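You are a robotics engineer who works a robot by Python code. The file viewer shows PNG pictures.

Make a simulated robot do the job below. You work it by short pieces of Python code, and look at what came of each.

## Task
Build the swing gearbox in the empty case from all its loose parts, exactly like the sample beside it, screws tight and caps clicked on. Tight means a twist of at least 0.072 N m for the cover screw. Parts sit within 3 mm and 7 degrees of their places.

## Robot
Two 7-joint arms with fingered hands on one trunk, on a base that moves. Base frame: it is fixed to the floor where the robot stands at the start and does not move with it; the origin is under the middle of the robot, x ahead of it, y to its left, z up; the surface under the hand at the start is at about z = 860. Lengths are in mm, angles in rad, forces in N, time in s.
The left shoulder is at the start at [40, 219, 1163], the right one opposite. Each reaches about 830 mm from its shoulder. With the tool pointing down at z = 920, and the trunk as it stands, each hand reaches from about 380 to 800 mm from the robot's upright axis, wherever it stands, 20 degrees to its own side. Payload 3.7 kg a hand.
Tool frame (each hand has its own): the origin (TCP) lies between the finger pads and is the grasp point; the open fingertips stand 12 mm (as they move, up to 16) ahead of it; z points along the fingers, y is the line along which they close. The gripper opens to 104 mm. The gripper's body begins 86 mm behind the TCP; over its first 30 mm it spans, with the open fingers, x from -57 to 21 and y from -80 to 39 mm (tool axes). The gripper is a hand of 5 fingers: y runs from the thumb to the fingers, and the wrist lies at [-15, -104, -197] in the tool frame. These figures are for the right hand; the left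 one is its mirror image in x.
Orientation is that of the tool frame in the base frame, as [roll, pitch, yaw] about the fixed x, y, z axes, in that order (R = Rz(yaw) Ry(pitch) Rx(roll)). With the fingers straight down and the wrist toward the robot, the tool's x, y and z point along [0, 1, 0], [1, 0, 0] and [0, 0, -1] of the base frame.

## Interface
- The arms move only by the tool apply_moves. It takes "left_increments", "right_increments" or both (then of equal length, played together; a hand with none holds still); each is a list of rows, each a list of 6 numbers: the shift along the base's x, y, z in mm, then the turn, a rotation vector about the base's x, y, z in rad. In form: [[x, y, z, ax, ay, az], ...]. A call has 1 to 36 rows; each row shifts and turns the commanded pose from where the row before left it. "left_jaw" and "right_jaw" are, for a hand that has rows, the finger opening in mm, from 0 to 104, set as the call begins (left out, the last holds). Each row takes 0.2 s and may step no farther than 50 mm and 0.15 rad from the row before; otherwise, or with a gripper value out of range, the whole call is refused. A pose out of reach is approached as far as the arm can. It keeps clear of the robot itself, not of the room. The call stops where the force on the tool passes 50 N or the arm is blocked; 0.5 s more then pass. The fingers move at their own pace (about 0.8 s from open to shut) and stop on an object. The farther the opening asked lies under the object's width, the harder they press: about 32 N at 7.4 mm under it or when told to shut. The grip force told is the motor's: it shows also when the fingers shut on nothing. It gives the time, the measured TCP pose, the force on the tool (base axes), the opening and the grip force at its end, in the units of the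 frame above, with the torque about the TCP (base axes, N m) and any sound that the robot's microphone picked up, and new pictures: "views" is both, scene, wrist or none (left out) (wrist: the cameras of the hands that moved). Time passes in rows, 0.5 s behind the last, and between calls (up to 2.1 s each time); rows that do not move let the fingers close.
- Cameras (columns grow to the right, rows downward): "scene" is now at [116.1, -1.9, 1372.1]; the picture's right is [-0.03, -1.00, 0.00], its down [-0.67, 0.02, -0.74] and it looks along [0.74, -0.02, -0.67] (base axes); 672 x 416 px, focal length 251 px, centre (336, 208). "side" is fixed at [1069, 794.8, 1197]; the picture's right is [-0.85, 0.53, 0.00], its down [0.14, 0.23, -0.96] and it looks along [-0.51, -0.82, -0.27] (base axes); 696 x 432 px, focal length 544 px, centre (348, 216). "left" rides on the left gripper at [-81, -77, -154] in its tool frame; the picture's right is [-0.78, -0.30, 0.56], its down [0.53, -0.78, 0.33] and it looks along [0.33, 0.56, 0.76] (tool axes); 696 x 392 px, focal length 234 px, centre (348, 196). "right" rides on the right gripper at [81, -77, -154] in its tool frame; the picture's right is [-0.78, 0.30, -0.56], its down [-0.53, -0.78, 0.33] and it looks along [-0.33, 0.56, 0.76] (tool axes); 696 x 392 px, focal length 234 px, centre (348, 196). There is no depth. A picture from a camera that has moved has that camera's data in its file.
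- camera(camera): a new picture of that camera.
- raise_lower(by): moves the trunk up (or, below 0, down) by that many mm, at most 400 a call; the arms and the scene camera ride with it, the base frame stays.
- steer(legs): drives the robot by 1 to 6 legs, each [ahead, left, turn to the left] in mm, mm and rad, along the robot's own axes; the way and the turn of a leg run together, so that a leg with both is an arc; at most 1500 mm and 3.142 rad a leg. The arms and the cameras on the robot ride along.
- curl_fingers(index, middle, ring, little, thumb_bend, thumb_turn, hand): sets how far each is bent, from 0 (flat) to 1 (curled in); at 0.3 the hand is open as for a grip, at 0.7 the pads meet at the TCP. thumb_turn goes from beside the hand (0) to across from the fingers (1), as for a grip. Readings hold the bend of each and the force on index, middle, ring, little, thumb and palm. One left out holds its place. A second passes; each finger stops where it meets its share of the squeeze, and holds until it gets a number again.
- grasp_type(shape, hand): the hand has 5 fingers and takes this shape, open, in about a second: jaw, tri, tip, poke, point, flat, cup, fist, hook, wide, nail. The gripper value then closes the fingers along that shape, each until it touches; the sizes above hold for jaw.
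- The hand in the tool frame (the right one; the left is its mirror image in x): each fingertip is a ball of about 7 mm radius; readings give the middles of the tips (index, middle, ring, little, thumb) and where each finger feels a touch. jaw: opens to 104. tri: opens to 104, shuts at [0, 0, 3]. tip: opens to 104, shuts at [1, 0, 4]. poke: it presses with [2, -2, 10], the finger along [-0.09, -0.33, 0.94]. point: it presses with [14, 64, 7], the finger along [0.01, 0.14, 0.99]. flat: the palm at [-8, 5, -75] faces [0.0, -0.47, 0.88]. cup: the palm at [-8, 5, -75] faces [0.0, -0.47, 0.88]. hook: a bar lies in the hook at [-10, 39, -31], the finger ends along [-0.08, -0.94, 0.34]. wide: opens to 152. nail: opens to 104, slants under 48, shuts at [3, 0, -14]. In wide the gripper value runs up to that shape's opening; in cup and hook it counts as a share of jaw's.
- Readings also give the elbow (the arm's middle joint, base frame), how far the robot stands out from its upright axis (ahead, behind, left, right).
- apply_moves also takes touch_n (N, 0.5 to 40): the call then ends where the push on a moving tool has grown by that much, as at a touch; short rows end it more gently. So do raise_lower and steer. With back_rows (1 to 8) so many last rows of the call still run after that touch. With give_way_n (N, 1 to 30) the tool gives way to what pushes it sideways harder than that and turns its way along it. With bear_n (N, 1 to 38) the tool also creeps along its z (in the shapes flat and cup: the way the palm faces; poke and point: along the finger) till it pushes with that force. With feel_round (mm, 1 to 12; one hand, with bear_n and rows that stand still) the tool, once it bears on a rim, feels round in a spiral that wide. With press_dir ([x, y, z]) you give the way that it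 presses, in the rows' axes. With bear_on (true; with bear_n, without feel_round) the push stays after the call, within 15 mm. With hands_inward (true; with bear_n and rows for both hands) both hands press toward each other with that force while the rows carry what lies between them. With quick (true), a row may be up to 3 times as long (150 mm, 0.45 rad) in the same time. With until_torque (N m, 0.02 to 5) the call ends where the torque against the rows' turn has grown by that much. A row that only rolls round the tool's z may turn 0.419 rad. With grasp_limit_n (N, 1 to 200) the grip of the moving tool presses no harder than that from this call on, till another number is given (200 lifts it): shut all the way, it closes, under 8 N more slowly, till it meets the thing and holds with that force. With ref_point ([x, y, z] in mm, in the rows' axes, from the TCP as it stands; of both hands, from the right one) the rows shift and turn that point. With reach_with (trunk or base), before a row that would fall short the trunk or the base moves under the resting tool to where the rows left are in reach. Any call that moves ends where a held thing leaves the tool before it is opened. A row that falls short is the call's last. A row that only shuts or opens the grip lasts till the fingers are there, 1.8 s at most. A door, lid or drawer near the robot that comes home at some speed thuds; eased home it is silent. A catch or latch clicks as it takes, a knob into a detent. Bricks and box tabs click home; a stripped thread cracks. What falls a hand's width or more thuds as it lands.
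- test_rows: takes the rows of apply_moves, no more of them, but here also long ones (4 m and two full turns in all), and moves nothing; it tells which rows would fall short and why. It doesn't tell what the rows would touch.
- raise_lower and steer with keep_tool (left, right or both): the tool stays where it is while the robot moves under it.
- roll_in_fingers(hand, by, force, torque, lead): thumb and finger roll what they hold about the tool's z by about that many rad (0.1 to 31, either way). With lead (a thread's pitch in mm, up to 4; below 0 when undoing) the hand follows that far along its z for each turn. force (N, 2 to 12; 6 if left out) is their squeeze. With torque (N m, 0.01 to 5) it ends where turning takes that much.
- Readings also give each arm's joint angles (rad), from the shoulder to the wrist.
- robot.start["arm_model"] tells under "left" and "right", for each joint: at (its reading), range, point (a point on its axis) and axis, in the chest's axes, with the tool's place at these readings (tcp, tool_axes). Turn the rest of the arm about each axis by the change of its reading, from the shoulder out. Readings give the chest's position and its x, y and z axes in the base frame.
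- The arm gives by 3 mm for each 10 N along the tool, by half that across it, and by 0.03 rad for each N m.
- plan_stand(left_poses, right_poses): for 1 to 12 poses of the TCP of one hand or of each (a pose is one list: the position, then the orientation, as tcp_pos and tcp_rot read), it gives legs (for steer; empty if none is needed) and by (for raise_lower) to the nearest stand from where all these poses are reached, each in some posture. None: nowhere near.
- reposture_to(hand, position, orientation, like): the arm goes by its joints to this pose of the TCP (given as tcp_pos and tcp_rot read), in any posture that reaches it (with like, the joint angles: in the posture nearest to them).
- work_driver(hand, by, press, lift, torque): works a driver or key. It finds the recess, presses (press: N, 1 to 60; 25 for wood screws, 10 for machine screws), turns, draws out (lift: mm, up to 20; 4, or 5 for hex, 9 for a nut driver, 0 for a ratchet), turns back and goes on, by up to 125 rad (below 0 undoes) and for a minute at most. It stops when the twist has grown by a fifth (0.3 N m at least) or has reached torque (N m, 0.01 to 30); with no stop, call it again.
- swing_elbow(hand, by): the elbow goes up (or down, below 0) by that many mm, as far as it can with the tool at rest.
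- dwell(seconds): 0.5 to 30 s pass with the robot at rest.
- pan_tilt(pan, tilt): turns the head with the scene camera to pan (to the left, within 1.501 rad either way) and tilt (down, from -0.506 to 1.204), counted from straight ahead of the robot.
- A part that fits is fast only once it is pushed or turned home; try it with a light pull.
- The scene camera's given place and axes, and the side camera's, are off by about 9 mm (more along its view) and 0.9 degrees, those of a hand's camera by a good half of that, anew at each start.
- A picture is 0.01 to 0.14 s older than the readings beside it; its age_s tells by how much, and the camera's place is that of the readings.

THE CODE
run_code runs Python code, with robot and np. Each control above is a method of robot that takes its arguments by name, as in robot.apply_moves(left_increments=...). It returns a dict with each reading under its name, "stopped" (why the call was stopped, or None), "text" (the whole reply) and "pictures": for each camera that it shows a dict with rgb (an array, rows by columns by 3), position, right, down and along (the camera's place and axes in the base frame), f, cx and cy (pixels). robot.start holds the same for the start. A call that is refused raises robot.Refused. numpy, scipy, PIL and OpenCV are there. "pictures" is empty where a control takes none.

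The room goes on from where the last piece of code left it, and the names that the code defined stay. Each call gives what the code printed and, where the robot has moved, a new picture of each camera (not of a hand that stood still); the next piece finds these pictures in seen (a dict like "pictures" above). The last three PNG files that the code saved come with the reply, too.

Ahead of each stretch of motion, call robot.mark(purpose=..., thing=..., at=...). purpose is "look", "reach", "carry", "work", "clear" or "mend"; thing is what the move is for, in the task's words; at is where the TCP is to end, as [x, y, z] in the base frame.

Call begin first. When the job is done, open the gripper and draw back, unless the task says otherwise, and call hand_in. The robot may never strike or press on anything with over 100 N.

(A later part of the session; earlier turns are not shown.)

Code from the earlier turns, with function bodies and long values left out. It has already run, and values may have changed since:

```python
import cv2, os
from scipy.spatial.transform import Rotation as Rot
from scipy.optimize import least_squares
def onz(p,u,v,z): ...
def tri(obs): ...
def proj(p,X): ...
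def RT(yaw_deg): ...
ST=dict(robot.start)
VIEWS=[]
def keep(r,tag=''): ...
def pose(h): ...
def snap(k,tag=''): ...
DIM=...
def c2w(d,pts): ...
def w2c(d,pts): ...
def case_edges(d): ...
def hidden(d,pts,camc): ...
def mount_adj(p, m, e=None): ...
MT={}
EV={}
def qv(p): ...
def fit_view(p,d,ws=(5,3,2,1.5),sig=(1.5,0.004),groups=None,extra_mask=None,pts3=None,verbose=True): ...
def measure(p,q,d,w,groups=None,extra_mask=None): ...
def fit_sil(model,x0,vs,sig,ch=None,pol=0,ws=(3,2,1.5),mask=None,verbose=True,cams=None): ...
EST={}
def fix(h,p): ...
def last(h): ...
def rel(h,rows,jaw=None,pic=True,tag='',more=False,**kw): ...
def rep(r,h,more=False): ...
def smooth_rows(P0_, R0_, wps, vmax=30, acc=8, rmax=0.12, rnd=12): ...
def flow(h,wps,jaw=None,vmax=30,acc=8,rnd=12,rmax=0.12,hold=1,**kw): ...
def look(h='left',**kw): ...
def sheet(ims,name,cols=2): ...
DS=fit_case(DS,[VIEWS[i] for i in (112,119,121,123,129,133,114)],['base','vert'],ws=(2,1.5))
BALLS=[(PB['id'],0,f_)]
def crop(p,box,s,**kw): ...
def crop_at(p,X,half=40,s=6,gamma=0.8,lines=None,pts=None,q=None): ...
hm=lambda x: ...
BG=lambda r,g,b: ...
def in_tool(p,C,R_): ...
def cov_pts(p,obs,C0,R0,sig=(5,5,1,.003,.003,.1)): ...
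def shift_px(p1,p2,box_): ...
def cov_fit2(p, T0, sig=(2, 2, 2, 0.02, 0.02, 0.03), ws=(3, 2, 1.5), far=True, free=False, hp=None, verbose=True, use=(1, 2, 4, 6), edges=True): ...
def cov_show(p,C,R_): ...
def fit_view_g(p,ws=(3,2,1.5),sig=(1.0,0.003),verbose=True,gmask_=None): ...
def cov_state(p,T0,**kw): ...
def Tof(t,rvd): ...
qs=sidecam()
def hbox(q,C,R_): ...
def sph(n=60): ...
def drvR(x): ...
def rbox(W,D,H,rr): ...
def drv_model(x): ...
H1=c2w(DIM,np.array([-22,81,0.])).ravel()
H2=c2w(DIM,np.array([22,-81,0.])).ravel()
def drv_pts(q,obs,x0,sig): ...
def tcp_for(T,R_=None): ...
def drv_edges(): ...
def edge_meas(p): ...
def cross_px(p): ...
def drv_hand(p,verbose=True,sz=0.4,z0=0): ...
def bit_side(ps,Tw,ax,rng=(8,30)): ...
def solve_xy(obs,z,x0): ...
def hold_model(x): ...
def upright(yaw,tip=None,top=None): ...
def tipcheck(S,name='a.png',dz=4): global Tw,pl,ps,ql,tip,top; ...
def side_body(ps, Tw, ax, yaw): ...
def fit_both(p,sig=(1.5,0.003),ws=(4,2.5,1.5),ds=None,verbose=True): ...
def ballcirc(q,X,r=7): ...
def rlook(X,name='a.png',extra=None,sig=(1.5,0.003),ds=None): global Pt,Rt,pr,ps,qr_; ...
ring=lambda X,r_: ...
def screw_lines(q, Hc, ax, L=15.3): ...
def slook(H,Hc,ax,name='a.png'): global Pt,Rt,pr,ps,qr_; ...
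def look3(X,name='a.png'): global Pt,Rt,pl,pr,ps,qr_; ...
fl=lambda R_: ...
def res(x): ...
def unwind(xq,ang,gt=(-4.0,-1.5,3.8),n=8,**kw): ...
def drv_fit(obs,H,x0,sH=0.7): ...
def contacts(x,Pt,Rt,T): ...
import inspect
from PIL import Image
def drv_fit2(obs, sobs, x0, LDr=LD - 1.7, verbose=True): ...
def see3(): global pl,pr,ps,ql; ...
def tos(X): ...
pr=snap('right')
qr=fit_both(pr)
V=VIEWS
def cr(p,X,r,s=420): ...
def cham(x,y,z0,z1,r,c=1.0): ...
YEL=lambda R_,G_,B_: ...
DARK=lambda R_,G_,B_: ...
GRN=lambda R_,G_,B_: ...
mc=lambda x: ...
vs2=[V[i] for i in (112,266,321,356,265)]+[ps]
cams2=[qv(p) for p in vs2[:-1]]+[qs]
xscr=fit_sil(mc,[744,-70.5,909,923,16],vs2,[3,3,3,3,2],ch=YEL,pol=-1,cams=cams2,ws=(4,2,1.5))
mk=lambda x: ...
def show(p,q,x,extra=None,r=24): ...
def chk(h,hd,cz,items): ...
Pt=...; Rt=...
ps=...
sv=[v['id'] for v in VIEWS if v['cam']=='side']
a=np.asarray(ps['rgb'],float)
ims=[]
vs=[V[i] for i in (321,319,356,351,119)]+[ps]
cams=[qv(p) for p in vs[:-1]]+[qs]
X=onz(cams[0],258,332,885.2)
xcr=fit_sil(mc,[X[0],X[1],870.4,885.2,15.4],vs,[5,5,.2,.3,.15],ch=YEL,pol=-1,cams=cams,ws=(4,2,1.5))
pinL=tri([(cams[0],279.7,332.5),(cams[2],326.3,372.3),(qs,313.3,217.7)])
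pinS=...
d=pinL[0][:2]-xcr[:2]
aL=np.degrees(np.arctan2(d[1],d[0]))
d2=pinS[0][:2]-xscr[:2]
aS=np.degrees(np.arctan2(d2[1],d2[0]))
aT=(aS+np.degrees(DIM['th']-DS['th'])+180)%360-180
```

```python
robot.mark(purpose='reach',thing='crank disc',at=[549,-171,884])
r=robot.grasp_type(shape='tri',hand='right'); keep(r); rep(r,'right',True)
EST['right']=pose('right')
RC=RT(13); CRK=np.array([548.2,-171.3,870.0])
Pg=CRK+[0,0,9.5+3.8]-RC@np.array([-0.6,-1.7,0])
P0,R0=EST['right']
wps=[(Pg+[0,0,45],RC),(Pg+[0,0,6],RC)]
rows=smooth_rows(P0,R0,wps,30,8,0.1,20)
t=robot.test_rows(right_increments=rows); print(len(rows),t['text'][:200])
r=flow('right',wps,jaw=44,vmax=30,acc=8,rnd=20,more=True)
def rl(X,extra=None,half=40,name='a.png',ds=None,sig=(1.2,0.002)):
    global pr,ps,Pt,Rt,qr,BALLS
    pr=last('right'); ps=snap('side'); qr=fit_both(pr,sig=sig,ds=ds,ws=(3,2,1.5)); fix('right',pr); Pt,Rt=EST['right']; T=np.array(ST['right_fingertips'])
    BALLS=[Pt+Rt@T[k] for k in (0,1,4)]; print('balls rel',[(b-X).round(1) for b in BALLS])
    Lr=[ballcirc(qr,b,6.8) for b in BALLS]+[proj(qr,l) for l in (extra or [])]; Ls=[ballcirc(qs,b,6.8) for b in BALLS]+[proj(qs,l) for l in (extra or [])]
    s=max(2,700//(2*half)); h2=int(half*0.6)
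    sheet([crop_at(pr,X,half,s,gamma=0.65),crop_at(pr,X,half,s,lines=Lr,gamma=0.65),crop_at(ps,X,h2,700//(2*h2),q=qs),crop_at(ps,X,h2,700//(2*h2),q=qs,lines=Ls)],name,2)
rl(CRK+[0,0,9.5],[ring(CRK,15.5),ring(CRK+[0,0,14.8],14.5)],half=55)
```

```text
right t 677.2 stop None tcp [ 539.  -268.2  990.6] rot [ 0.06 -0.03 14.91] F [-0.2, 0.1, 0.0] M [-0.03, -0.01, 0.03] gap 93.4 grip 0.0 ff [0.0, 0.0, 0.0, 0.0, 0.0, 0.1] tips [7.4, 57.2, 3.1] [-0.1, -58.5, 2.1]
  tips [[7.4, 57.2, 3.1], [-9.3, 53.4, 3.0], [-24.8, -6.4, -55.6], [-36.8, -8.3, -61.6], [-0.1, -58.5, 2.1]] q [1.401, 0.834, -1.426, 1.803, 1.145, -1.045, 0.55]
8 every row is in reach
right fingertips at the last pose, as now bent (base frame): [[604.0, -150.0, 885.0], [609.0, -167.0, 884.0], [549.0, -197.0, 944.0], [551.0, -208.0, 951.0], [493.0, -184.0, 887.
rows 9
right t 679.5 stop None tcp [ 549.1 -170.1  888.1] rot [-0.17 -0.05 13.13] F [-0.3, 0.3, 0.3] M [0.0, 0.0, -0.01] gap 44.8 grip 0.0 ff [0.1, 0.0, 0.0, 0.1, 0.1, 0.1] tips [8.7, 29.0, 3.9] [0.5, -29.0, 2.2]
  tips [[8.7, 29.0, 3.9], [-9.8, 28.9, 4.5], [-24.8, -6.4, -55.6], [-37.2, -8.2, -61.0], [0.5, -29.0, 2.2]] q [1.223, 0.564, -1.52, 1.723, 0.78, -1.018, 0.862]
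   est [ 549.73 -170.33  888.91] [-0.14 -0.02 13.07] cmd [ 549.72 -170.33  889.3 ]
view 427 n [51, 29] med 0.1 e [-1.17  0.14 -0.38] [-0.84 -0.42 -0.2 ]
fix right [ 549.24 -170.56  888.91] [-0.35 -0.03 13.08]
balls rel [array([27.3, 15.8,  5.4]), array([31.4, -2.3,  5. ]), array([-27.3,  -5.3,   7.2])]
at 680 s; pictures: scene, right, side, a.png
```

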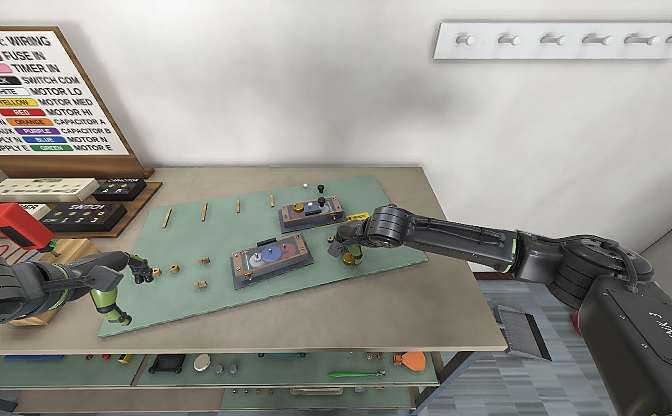

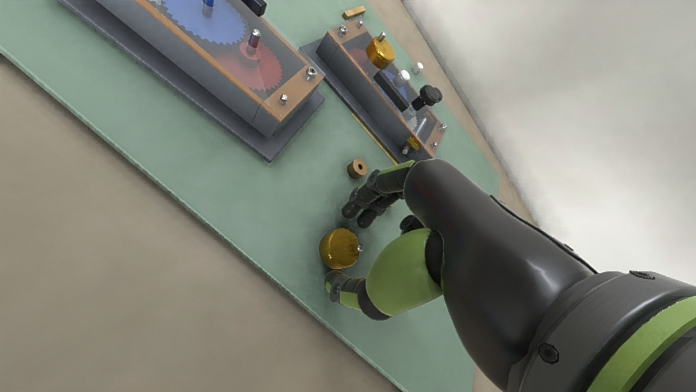

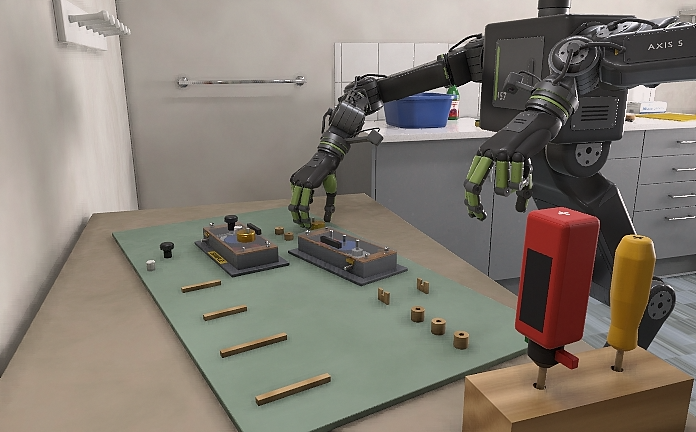

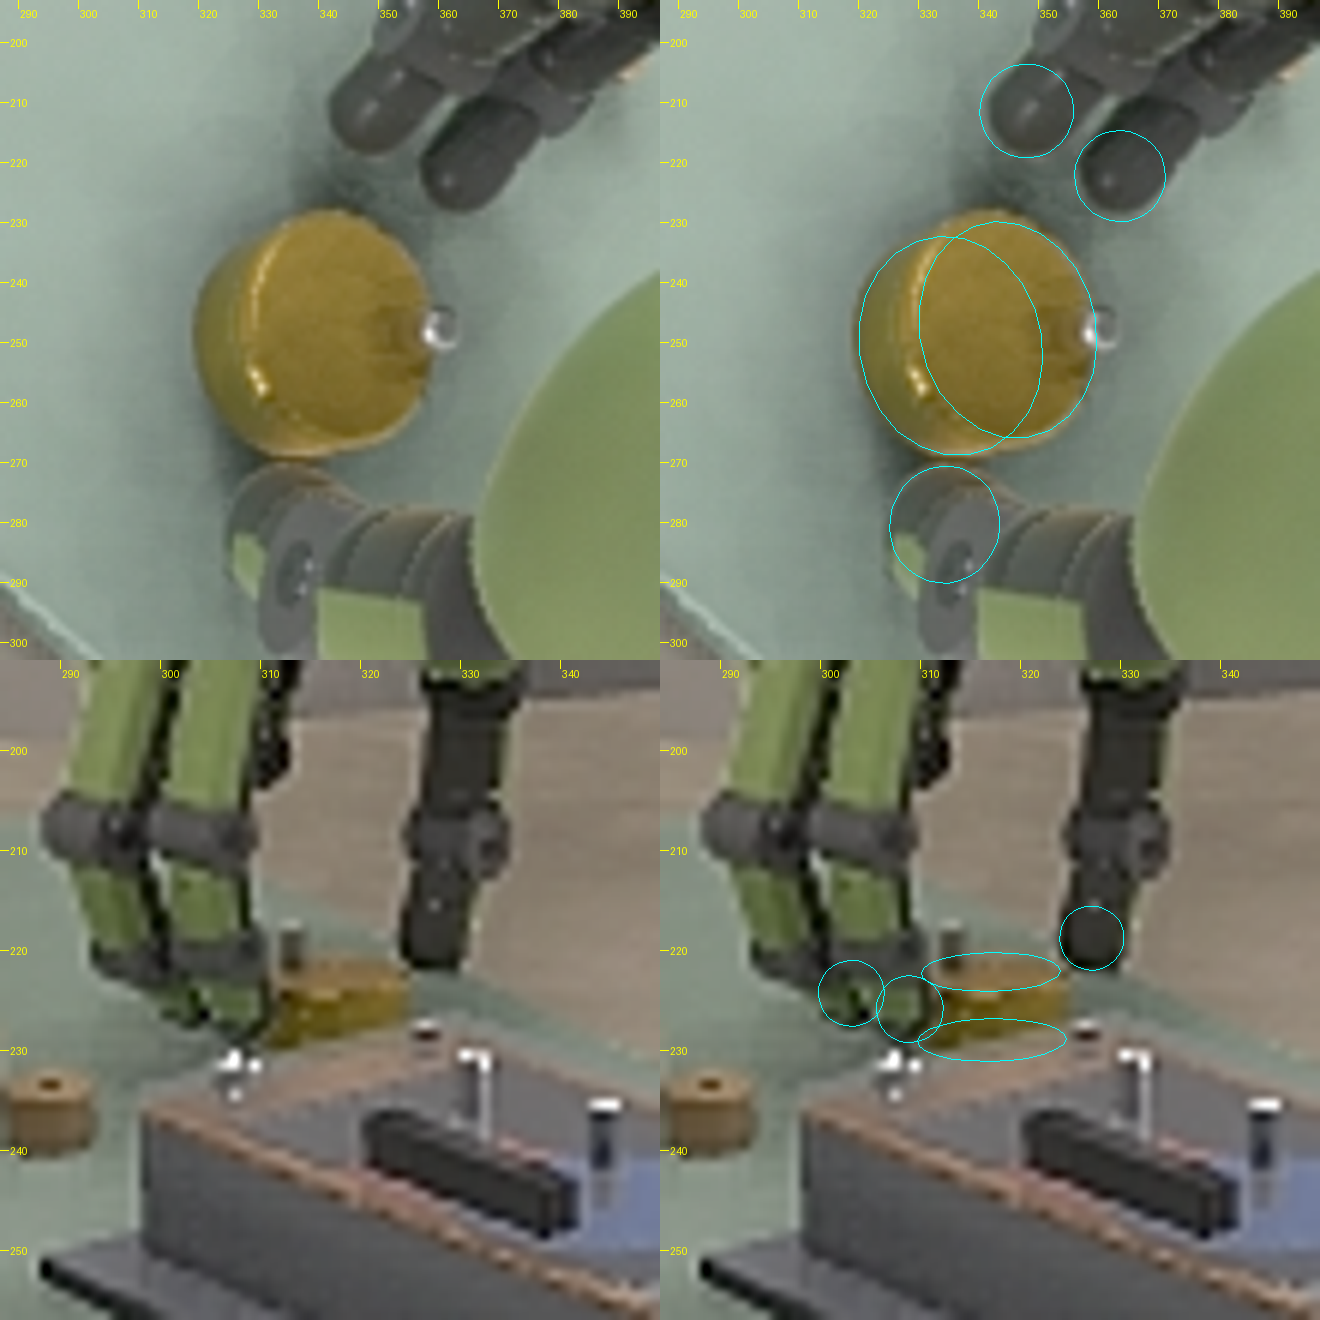

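```python
vs=[pr,V[321],V[356],V[351],VIEWS[426]]; cams=[qr]+[qv(p) for p in vs[1:-1]]+[qs]
xcr=fit_sil(mc,xcr,vs,[5,5,.5,.5,.4],ch=YEL,pol=-1,cams=cams,ws=(2,1.5))
CRK=np.r_[xcr[:2],870.0]
def RTP(yaw,pitch=-1.6): 
    R_=RT(yaw); return Rot.from_rotvec(R_[:,0]*np.radians(pitch)).as_matrix()@R_
RC=RTP(13); print('thumb z',(RC@[0,-22,3.0])[2],'finger z',(RC@[0,21,4.2])[2])
Pg=CRK+[0,0,9.2]-RC@np.array([-0.3,-0.9,3.6]); print(Pg,Pg-Pt)
r=flow('right',[(Pg,RC)],vmax=4,acc=3,hold=1,pic=False)
r=rel('right',[[0]*6]*2,jaw=0,grasp_limit_n=20,more=True)
rl(CRK+[0,0,9.5],[ring(CRK,xcr[4]),ring(CRK+[0,0,14.8],xcr[4]-1)],half=45)
```

```text
[ 548.2  -171.31  869.15  883.49   15.75] n 356 med px 0.26
thumb z -3.6131063970395787 finger z -3.6120080699745425
[ 548.91 -170.84  882.82] [-0.33 -0.28 -6.08]
rows 4
right t 680.4 stop None tcp [ 549.4 -170.4  883.7] rot [ 0.51 -1.48 12.73] F [0.3, -0.1, 0.0] M [-0.01, 0.01, -0.03] gap 44.8 grip 0.0 ff [0.0, 0.1, 0.0, 0.0, 0.0, 0.0] tips [8.7, 29.0, 3.9] [0.5, -29.0, 2.2]
   est [ 549.15 -170.62  883.26] [ 0.35 -1.54 12.86] cmd [ 548.91 -170.84  882.82]
right t 681.9 stop None tcp [ 550.6 -170.3  881.1] rot [ 0.5  -1.37 12.61] F [0.5, 0.4, 0.3] M [-0.03, -0.01, 0.01] gap 25.7 grip 14.5 ff [5.9, 4.8, 0.1, 0.0, 10.8, 0.0] tips [8.8, 18.7, 4.0] [-0.5, -21.3, 1.6]
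  tips [[8.8, 18.7, 4.0], [-9.2, 16.9, 2.7], [-25.2, -7.4, -58.6], [-34.9, -8.0, -65.0], [-0.5, -21.3, 1.6]] q [1.197, 0.576, -1.517, 1.733, 0.733, -0.991, 0.89]
  extra {'left_mean force': [0.16, -0.09, 0.04], 'right_mean force': [0.08, -0.14, 0.19], 'right_touch': [[7.0, 13.9, 2.6], [-6.2, 13.3, 3.5], None, None, [1.5, -16.1, 0.4]]}
   est [ 549.52 -170.69  882.6 ] [ 0.43 -1.44 12.71] cmd [ 549.15 -170.62  883.26]
view 429 n [51, 31] med 0.17 e [-0.14  0.21 -0.72] [-1.27 -0.31 -1.87]
fix right [ 548.73 -171.34  882.6 ] [ 0.39 -1.38 12.51]
balls rel [array([17. , 12.6, -0.4]), array([19.1, -5.3,  0.8]), array([-20.1,  -5.1,   1. ])]
at 682 s; pictures: scene, right, side, a.png
```

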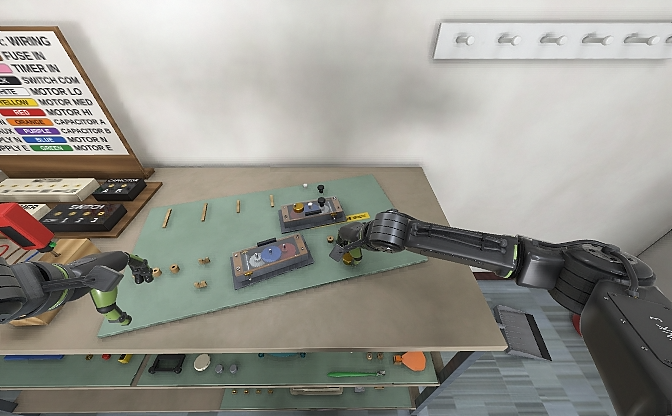

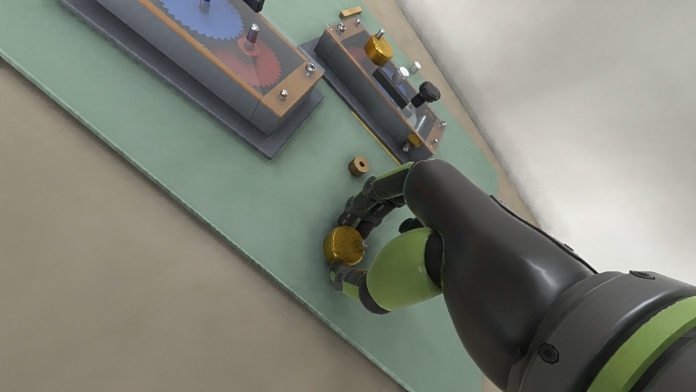

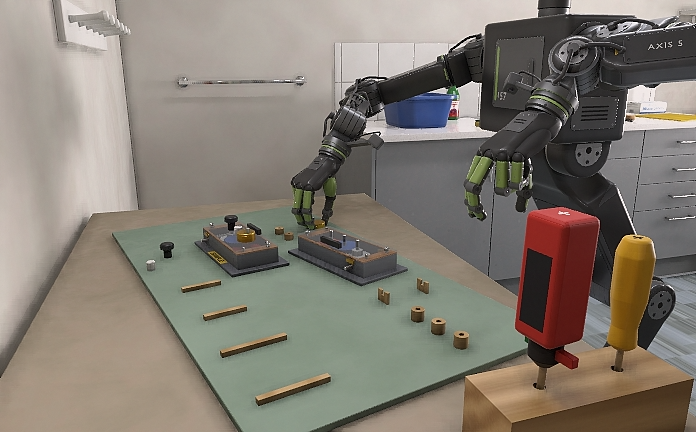

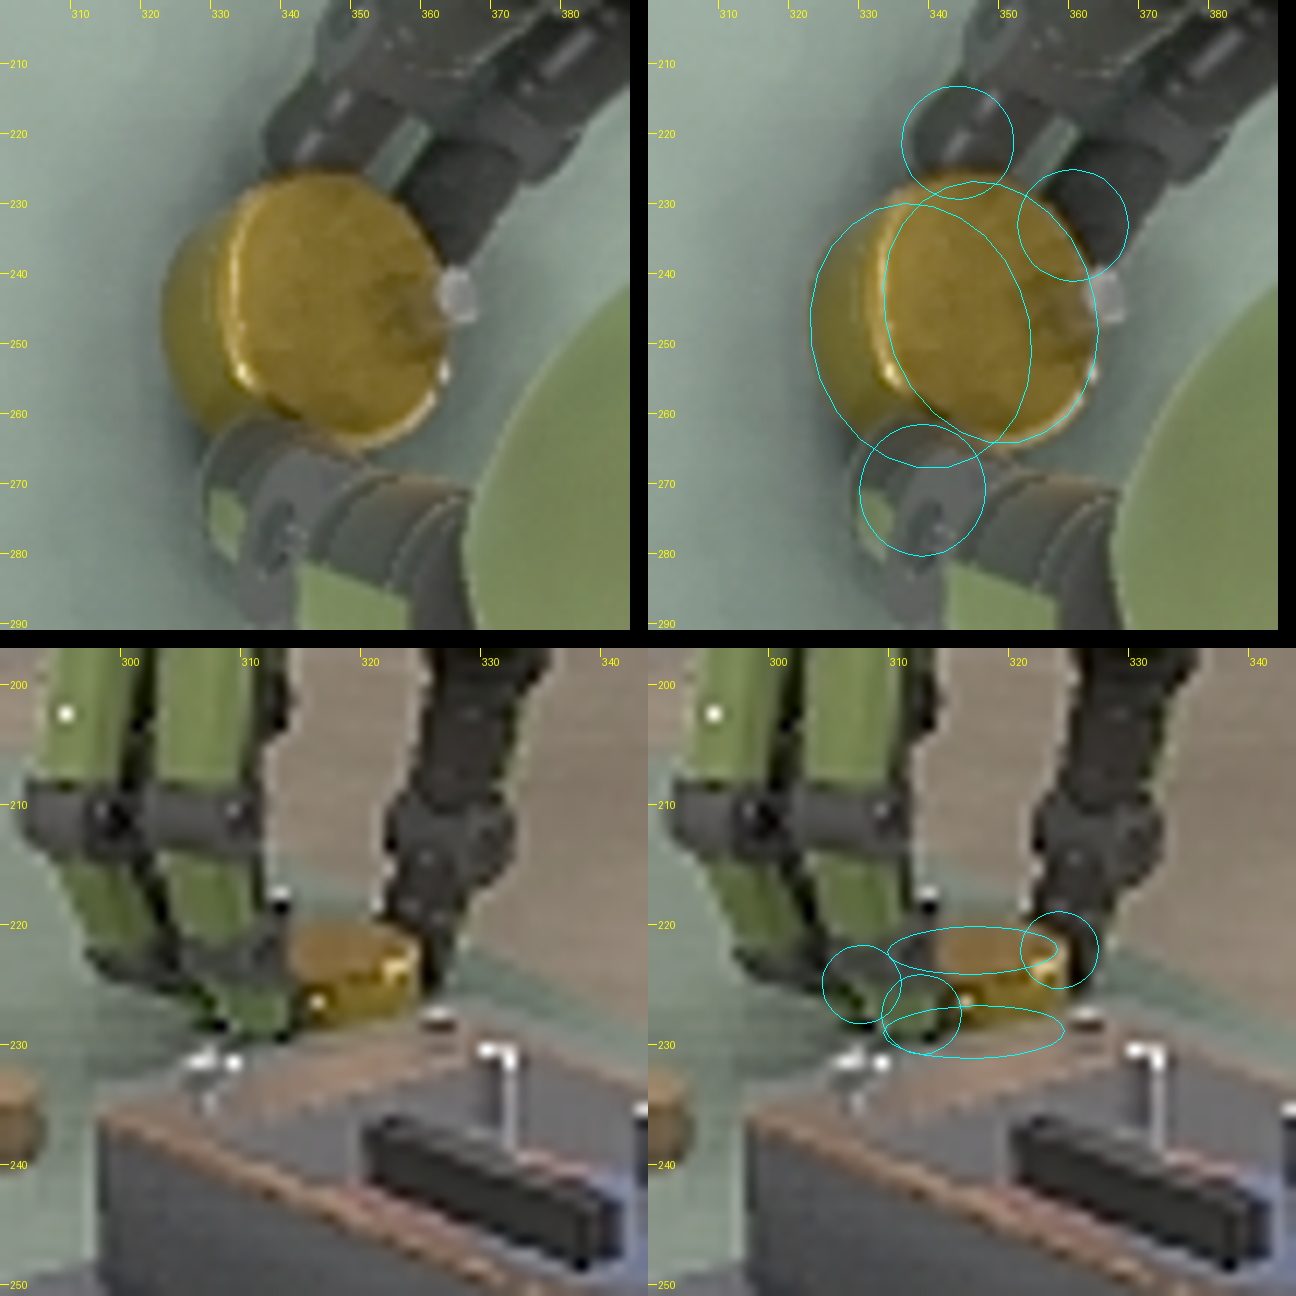

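```python
SH=[c2w(DIM,np.array([[0,DIM[k],0]]))[0] for k in ('r1','r2','r3')]; SH=[np.r_[s[:2],916.5] for s in SH]; print(SH)
CB=Rt.T@(CRK-Pt); CA=Rt.T@[0,0,1.]; print('bottom in tool',CB,CA)
RP=RTP(-12); Pg=SH[2]+[0,0,8]-RP@CB
P0,R0=EST['right']
wps=[(P0+[0,0,62],None),(Pg+[0,0,10],RP),(Pg,RP)]
rows=smooth_rows(P0,R0,wps,28,7,0.1,18)
t=robot.test_rows(right_increments=rows); print(len(rows),t['text'][:100]); print((P0+np.cumsum(np.array(rows)[:,:3],0)).round(0))
robot.mark(purpose='carry',thing='crank disc',at=[float(v) for v in Pg])
r=flow('right',wps,vmax=28,acc=7,rnd=18,rmax=0.1,more=True)
Xb=SH[2]+[0,0,8]
rl(Xb+[0,0,5],[ring(Xb,15.75),ring(Xb+[0,0,14.5],14.75),ring(SH[2],3)],half=45)
pl=snap('left'); look('left',groups=['base','vert']); ql=qv(pl)
sheet([crop_at(pl,Xb,30,12,lines=[proj(ql,l) for l in (ring(Xb,15.75),ring(SH[2],3),ring(SH[1],3),ring(SH[0],3))])],'b.png',1)
```

```text
[array([596.43,  59.72, 916.5 ]), array([601.34,  25.01, 916.5 ]), array([606.52, -11.67, 916.5 ])]
bottom in tool [ 0.09 -0.82 12.59] [ 0.    0.02 -1.  ]
12 every row is in reach
right fingertips at the last pose, as now bent (base frame): [[628.0, -6.0, 93
[[ 549. -171.  889.]
 [ 549. -171.  903.]
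 [ 549. -171.  923.]
 [ 551. -164.  942.]
 [ 560. -141.  945.]
 [ 569. -116.  945.]
 [ 578.  -91.  946.]
 [ 587.  -65.  946.]
 [ 597.  -40.  947.]
 [ 603.  -22.  946.]
 [ 607.  -12.  943.]
 [ 607.  -12.  937.]]
rows 13
right t 684.9 stop None tcp [607.7 -12.9 936.1] rot [ -0.4   -1.61 -11.67] F [0.0, -0.8, -1.7] M [0.03, 0.0, 0.02] gap 21.3 grip 19.9 ff [10.8, 7.9, 0.0, 0.1, 17.7, 0.1] tips [8.7, 18.9, 3.3] [0.6, -20.4, 3.4]
  tips [[8.7, 18.9, 3.3], [-9.7, 14.5, 4.1], [-24.5, -4.4, -66.0], [-37.2, -5.8, -69.7], [0.6, -20.4, 3.4]] q [1.311, -0.045, -1.492, 1.306, 0.639, -1.424, 1.354]
  extra {'right_touch': [[6.5, 14.4, 4.1], [-6.4, 11.7, 3.3], None, None, [1.4, -17.1, 1.7]]}
   est [607.33 -12.6  936.81] [ -0.3   -1.62 -11.82] cmd [606.96 -11.86 937.11]
view 431 n [60, 27] med 0.37 e [ 0.03 -0.17  1.59] [-0.55 -0.22 -3.76]
fix right [607.13 -13.76 938.78] [ -0.4   -1.68 -11.95]
balls rel [array([21. ,  2.5,  6.5]), array([ 12.9, -14.6,   5.7]), array([-19.1,   2.7,   5.3])]
view 433 left n 60 med 0.34 e [ 0.61 -0.82  0.56] [-0.8  -0.8  -1.47]
fix left [ 479.63  259.27 1002.16] [-0.09 -0.16 -4.9 ]
at 685 s; pictures: scene, right, side, a.png, b.png
```

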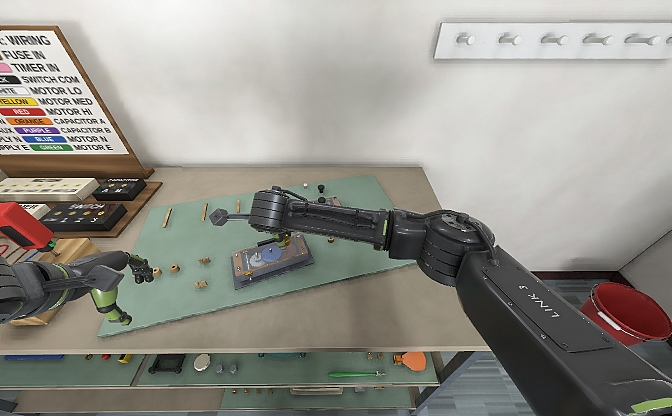

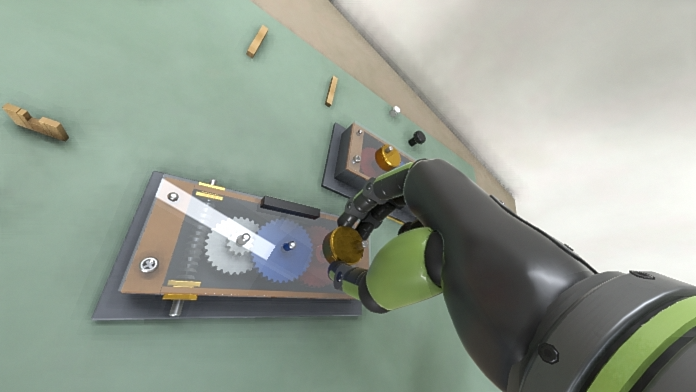

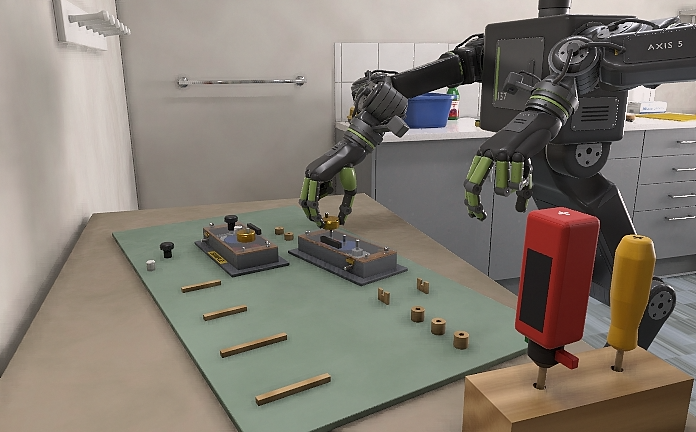

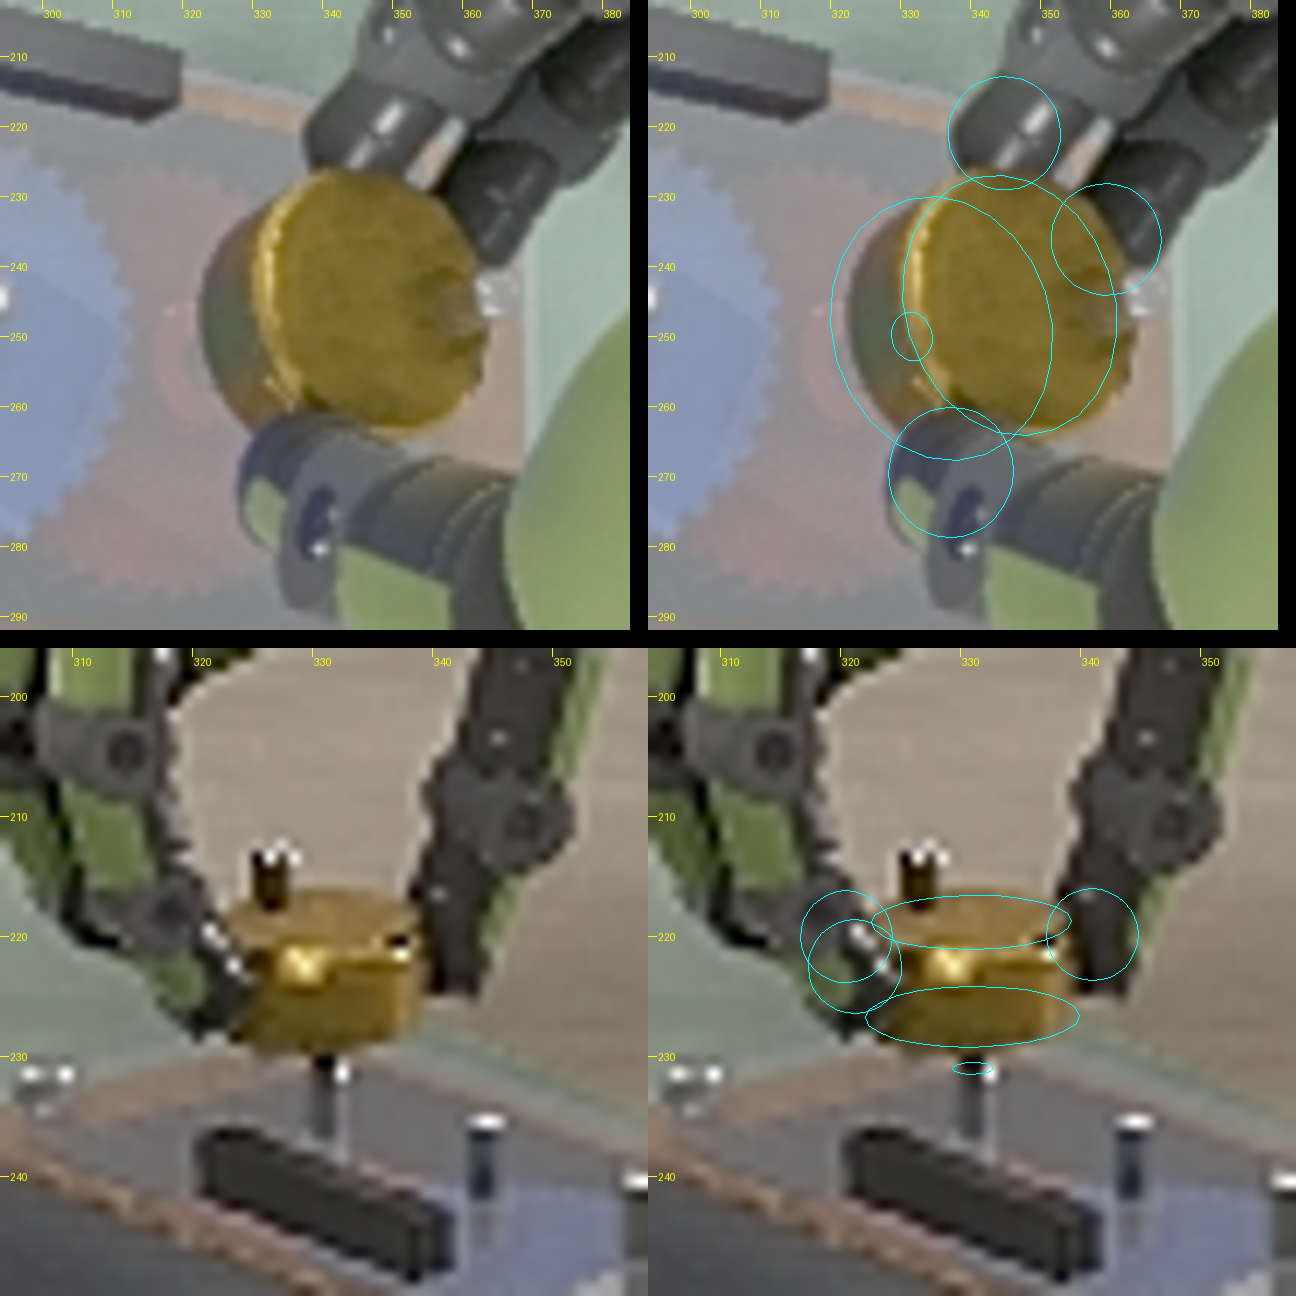

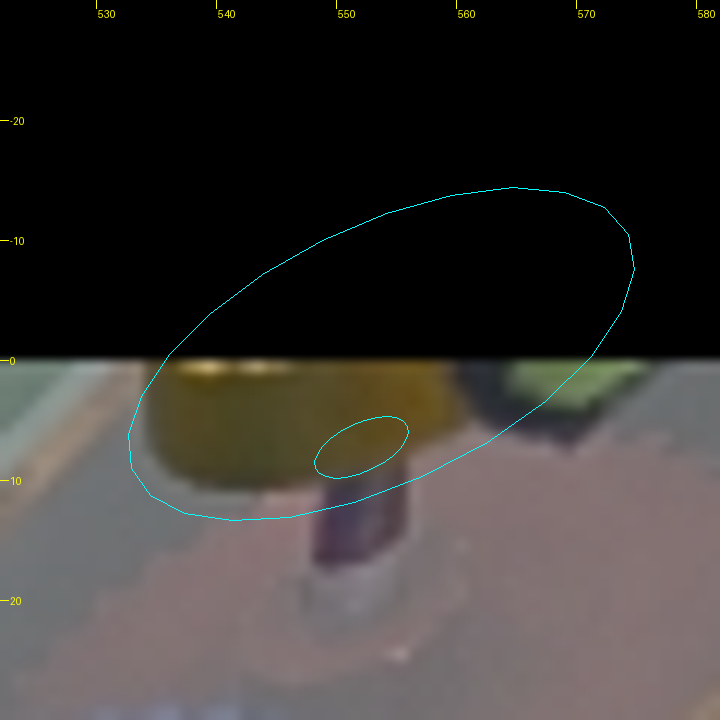

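```python
def ovl(p,q,box=(85,160,385,335),s=6,name='a.png'):
    pts,tg,G=case_edges(DIM); W=c2w(DIM,pts); ok=np.isin(G,['base','vert'])&~hidden(DIM,pts,w2c(DIM,q['position'])[0])
    L=[proj(q,ring(s_,3)) for s_ in SH]+[proj(q,ring(np.r_[H[:2],910.5],4.75)) for H in (H1,H2)]
    crop(p,box,s,gamma=0.7,pts=proj(q,W[ok]),lines=L).save(name)
ovl(pr,qr)
```

```text
at 685 s; pictures: a.png
```

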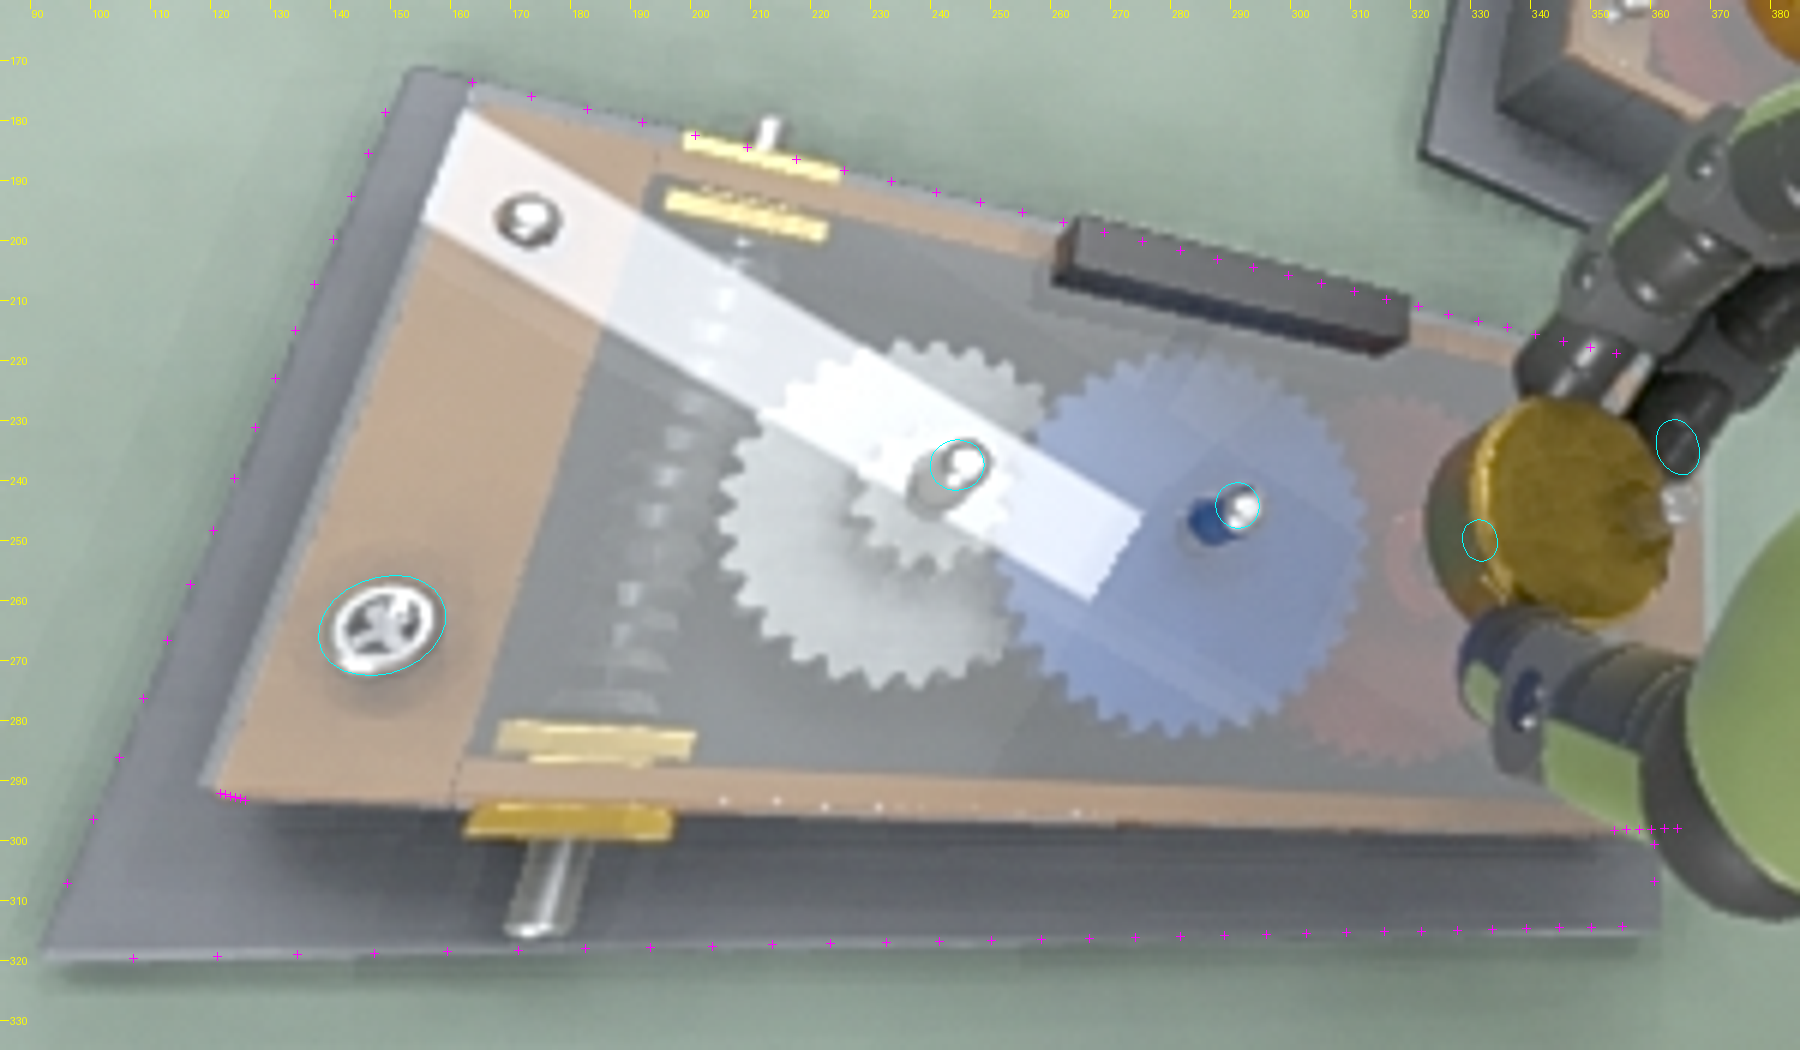

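```python
def covmask(q,d):
    P_=c2w(d,np.array([[sa*38.5,sb*91.5,z] for sa in(1,-1) for sb in(1,-1) for z in (4,6)]+[[a_,b_,16] for a_ in (27,36) for b_ in(-26,26)],float))
    hull=cv2.convexHull(proj(q,P_).astype(np.float32))
    return lambda uv: np.array([cv2.pointPolygonTest(hull,(float(u),float(v)),True)>-2.0 for u,v in uv])
def fit_pts(p,obs=(),sig=(1.2,0.002),ws=(3,2,1.5),ds=None,verbose=True,reset=True):
    ds=ds or (DIM,DS); e=np.zeros(6) if reset else EV.get(p['id'],np.zeros(6)).copy(); PT=[c2w(d,case_edges(d)[0]) for d in ds]
    for w in ws:
        q=mount_adj(p,MT[p['cam']],e); M=[measure(p,q,d,w,['base','vert'],covmask(q,d)) for d in ds]
        def rr(e):
            q=mount_adj(p,MT[p['cam']],e); return np.concatenate([((proj(q,pts[I])-uv)*nr).sum(1) for pts,(I,uv,nr) in zip(PT,M)])
        def rp(e):
            q=mount_adj(p,MT[p['cam']],e); return np.concatenate([proj(q,np.array(X_,float))[0]-o_ for X_,o_ in obs]) if len(obs) else np.zeros(0)
        def res(e):
            r=rr(e)/0.4; r=np.sign(r)*np.sqrt(2*np.log1p(r**2/2/(w/1.5)**2))*(w/1.5); return np.r_[r*0.6,rp(e)/0.25,e[:3]/sig[0],e[3:]/sig[1]]
        e=least_squares(res,e,x_scale=[1,1,1,.003,.003,.003]).x
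    EV[p['id']]=e
    if verbose: print('view',p['id'],'n',[len(m[0]) for m in M],'med',np.median(abs(rr(e))).round(2),'pts',rp(e).round(2),'e',e[:3],e[3:]*1000)
    return qv(p)
qr=fit_pts(pr); print(proj(qr,np.array(SH[:2])))
qr=fit_pts(pr,[(SH[0],(245.3,237.2)),(SH[1],(291.8,244.7))]); fix('right',pr); Pt,Rt=EST['right']
ql=fit_pts(pl); 
def tilted(x,h,r,c=1.0):
    R_=Rot.from_rotvec([x[3],x[4],0]).as_matrix(); return cham(0,0,0,h,r,c)@R_.T+x[:3]
def ballmask(p,uv,n,q=None,rad=9.5):
    q=qs if p['cam']=='side' else qv(p); m=np.zeros(len(uv),bool)
    for b in BALLS:
        for k in (0,8,16):
            c=b+[0,0,k]+(b-np.mean([BALLS[2],(BALLS[0]+BALLS[1])/2],0))*[1,1,0]/max(1,np.hypot(*(b-np.mean([BALLS[2],(BALLS[0]+BALLS[1])/2],0))[:2]))*k*0.5
            u=proj(q,c)[0]; rp_=rad*p['f']/((c-q['position'])@q['along']); m|=np.linalg.norm(uv-u,axis=1)<rp_
    return m
T=np.array(ST['right_fingertips']); BALLS=[Pt+Rt@T[k] for k in (0,1,4)]
xh=fit_sil(lambda x:tilted(x,14.5,15.75),[607,-14,925,0,0],[pr,ps,pl],[3,3,3,.05,.05],ch=YEL,pol=-1,cams=[qr,qs,ql],ws=(3,2,1.5),mask=ballmask)
print(xh[:3]-SH[2],np.degrees(xh[3:]))
def showt(x,h,r,views,name='a.png',halfmm=26):
    R_=Rot.from_rotvec([x[3],x[4],0]).as_matrix(); L=[ring([0,0,0],r)@R_.T+x[:3],ring([0,0,h],r-1)@R_.T+x[:3]]; ims=[]
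    for p,q in views:
        X=x[:3]+[0,0,h/2]; hh=max(10,int(halfmm*p['f']/((X-q['position'])@q['along']))); ims.append(crop_at(p,X,hh,max(2,620//(2*hh)),q=q,gamma=0.7,lines=[proj(q,l) for l in L]))
    sheet(ims,name,3)
showt(xh,14.5,15.75,[(pr,qr),(ps,qs),(pl,ql)])
```

```text
view 431 n [39, 27] med 0.31 pts [] e [ 0.18 -0.33  2.09] [-0.78 -1.07 -0.46]
[[244.14 238.14]
 [290.86 244.96]]
view 431 n [39, 26] med 0.57 pts [-0.25  0.34  0.04 -0.31] e [-0.17  0.14  0.78] [-1.65 -1.81 -1.76]
fix right [607.37 -13.5  938.17] [ -0.45  -1.78 -11.84]
view 433 n [58, 22] med 0.24 pts [] e [ 0.12 -0.22  0.28] [-0.44 -0.56  0.29]
[606.92 -13.52 924.01   0.02   0.06] n 78 med px 0.3
[ 0.4  -1.85  7.51] [1.31 3.66]
at 685 s; pictures: a.png
```

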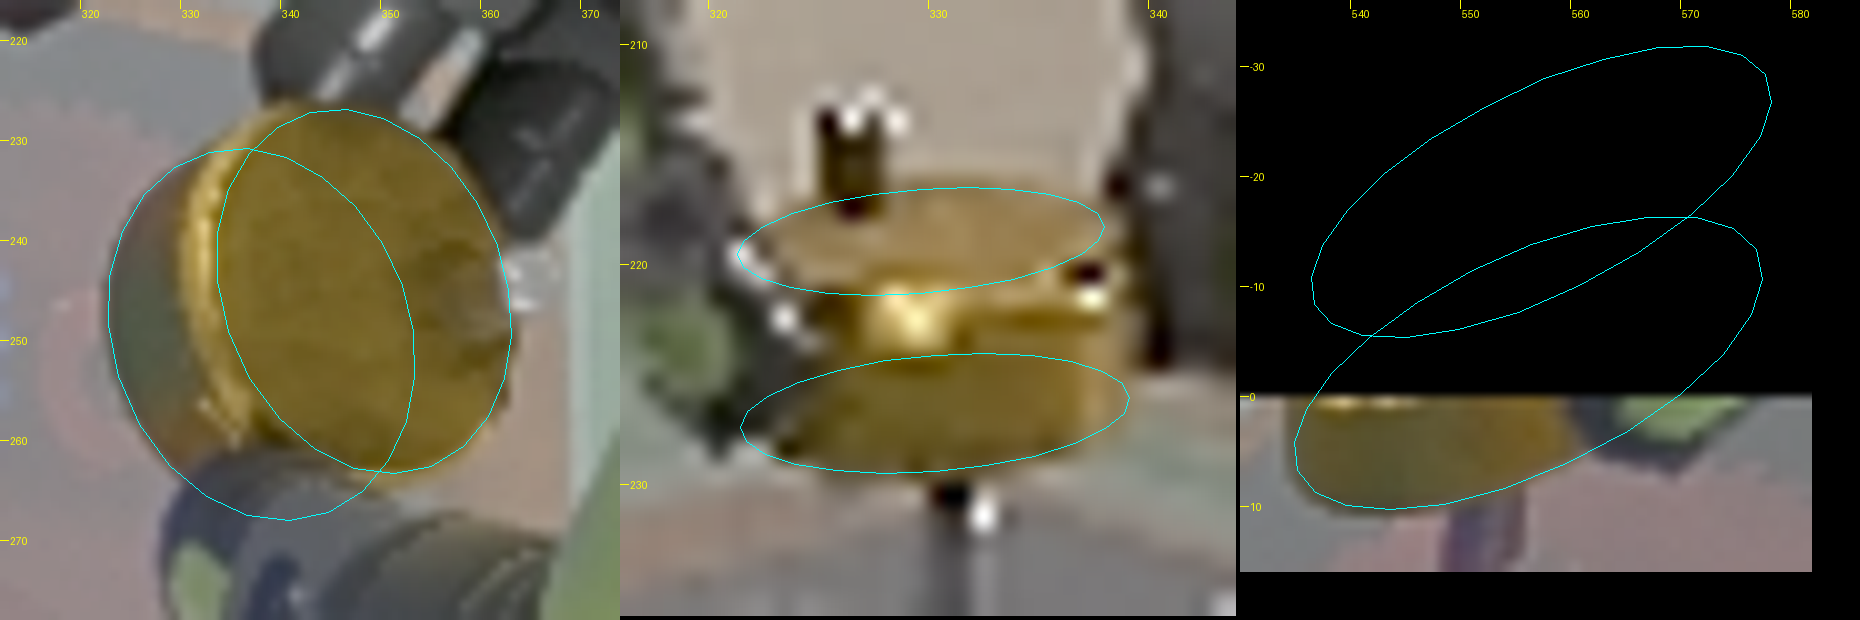

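```python
def bm2(p,uv,n): return ballmask(p,uv,n,rad=8.3)
xs=[]
for ch,pol in ((YEL,-1),(lambda R_,G_,B_:255-B_,-1),(None,0)):
    x=fit_sil(lambda x:tilted(x,x[5],x[6],0.9),np.r_[xh[:5],14.8,15.9],[pr,ps,pl],[3,3,3,.1,.1,.2,.15],ch=ch,pol=pol,cams=[qr,qs,ql],ws=(2,1.5),mask=bm2); xs.append(x)
    print('   ',x[:3]-SH[2],np.degrees(x[3:5]))
pin=tri([(qr,364.8,243.8),(qs,327.0,213.2)]); print(pin)
x=xs[1]; R_=Rot.from_rotvec([x[3],x[4],0]).as_matrix(); d=R_.T@(pin[0]-x[:3]); print(d,np.degrees(np.arctan2(d[1],d[0])))
showt(x,x[5],x[6],[(pr,qr),(ps,qs),(pl,ql)])
```

```text
[606.76 -13.53 923.34   0.06   0.1   14.74  15.8 ] n 84 med px 0.28
    [ 0.23 -1.86  6.84] [3.45 5.93]
[606.85 -13.57 924.25  -0.05   0.09  14.71  15.81] n 103 med px 0.15
    [ 0.33 -1.9   7.75] [-2.72  5.14]
[607.01 -13.45 924.14  -0.04   0.07  14.88  15.72] n 104 med px 0.17
    [ 0.49 -1.79  7.64] [-2.05  3.9 ]
(array([608.85, -22.23, 947.56]), [[-0.5, 0.3], [-0.2, -0.2]])
[-0.08 -9.76 22.96] -90.47927328368161
at 685 s; pictures: a.png
```

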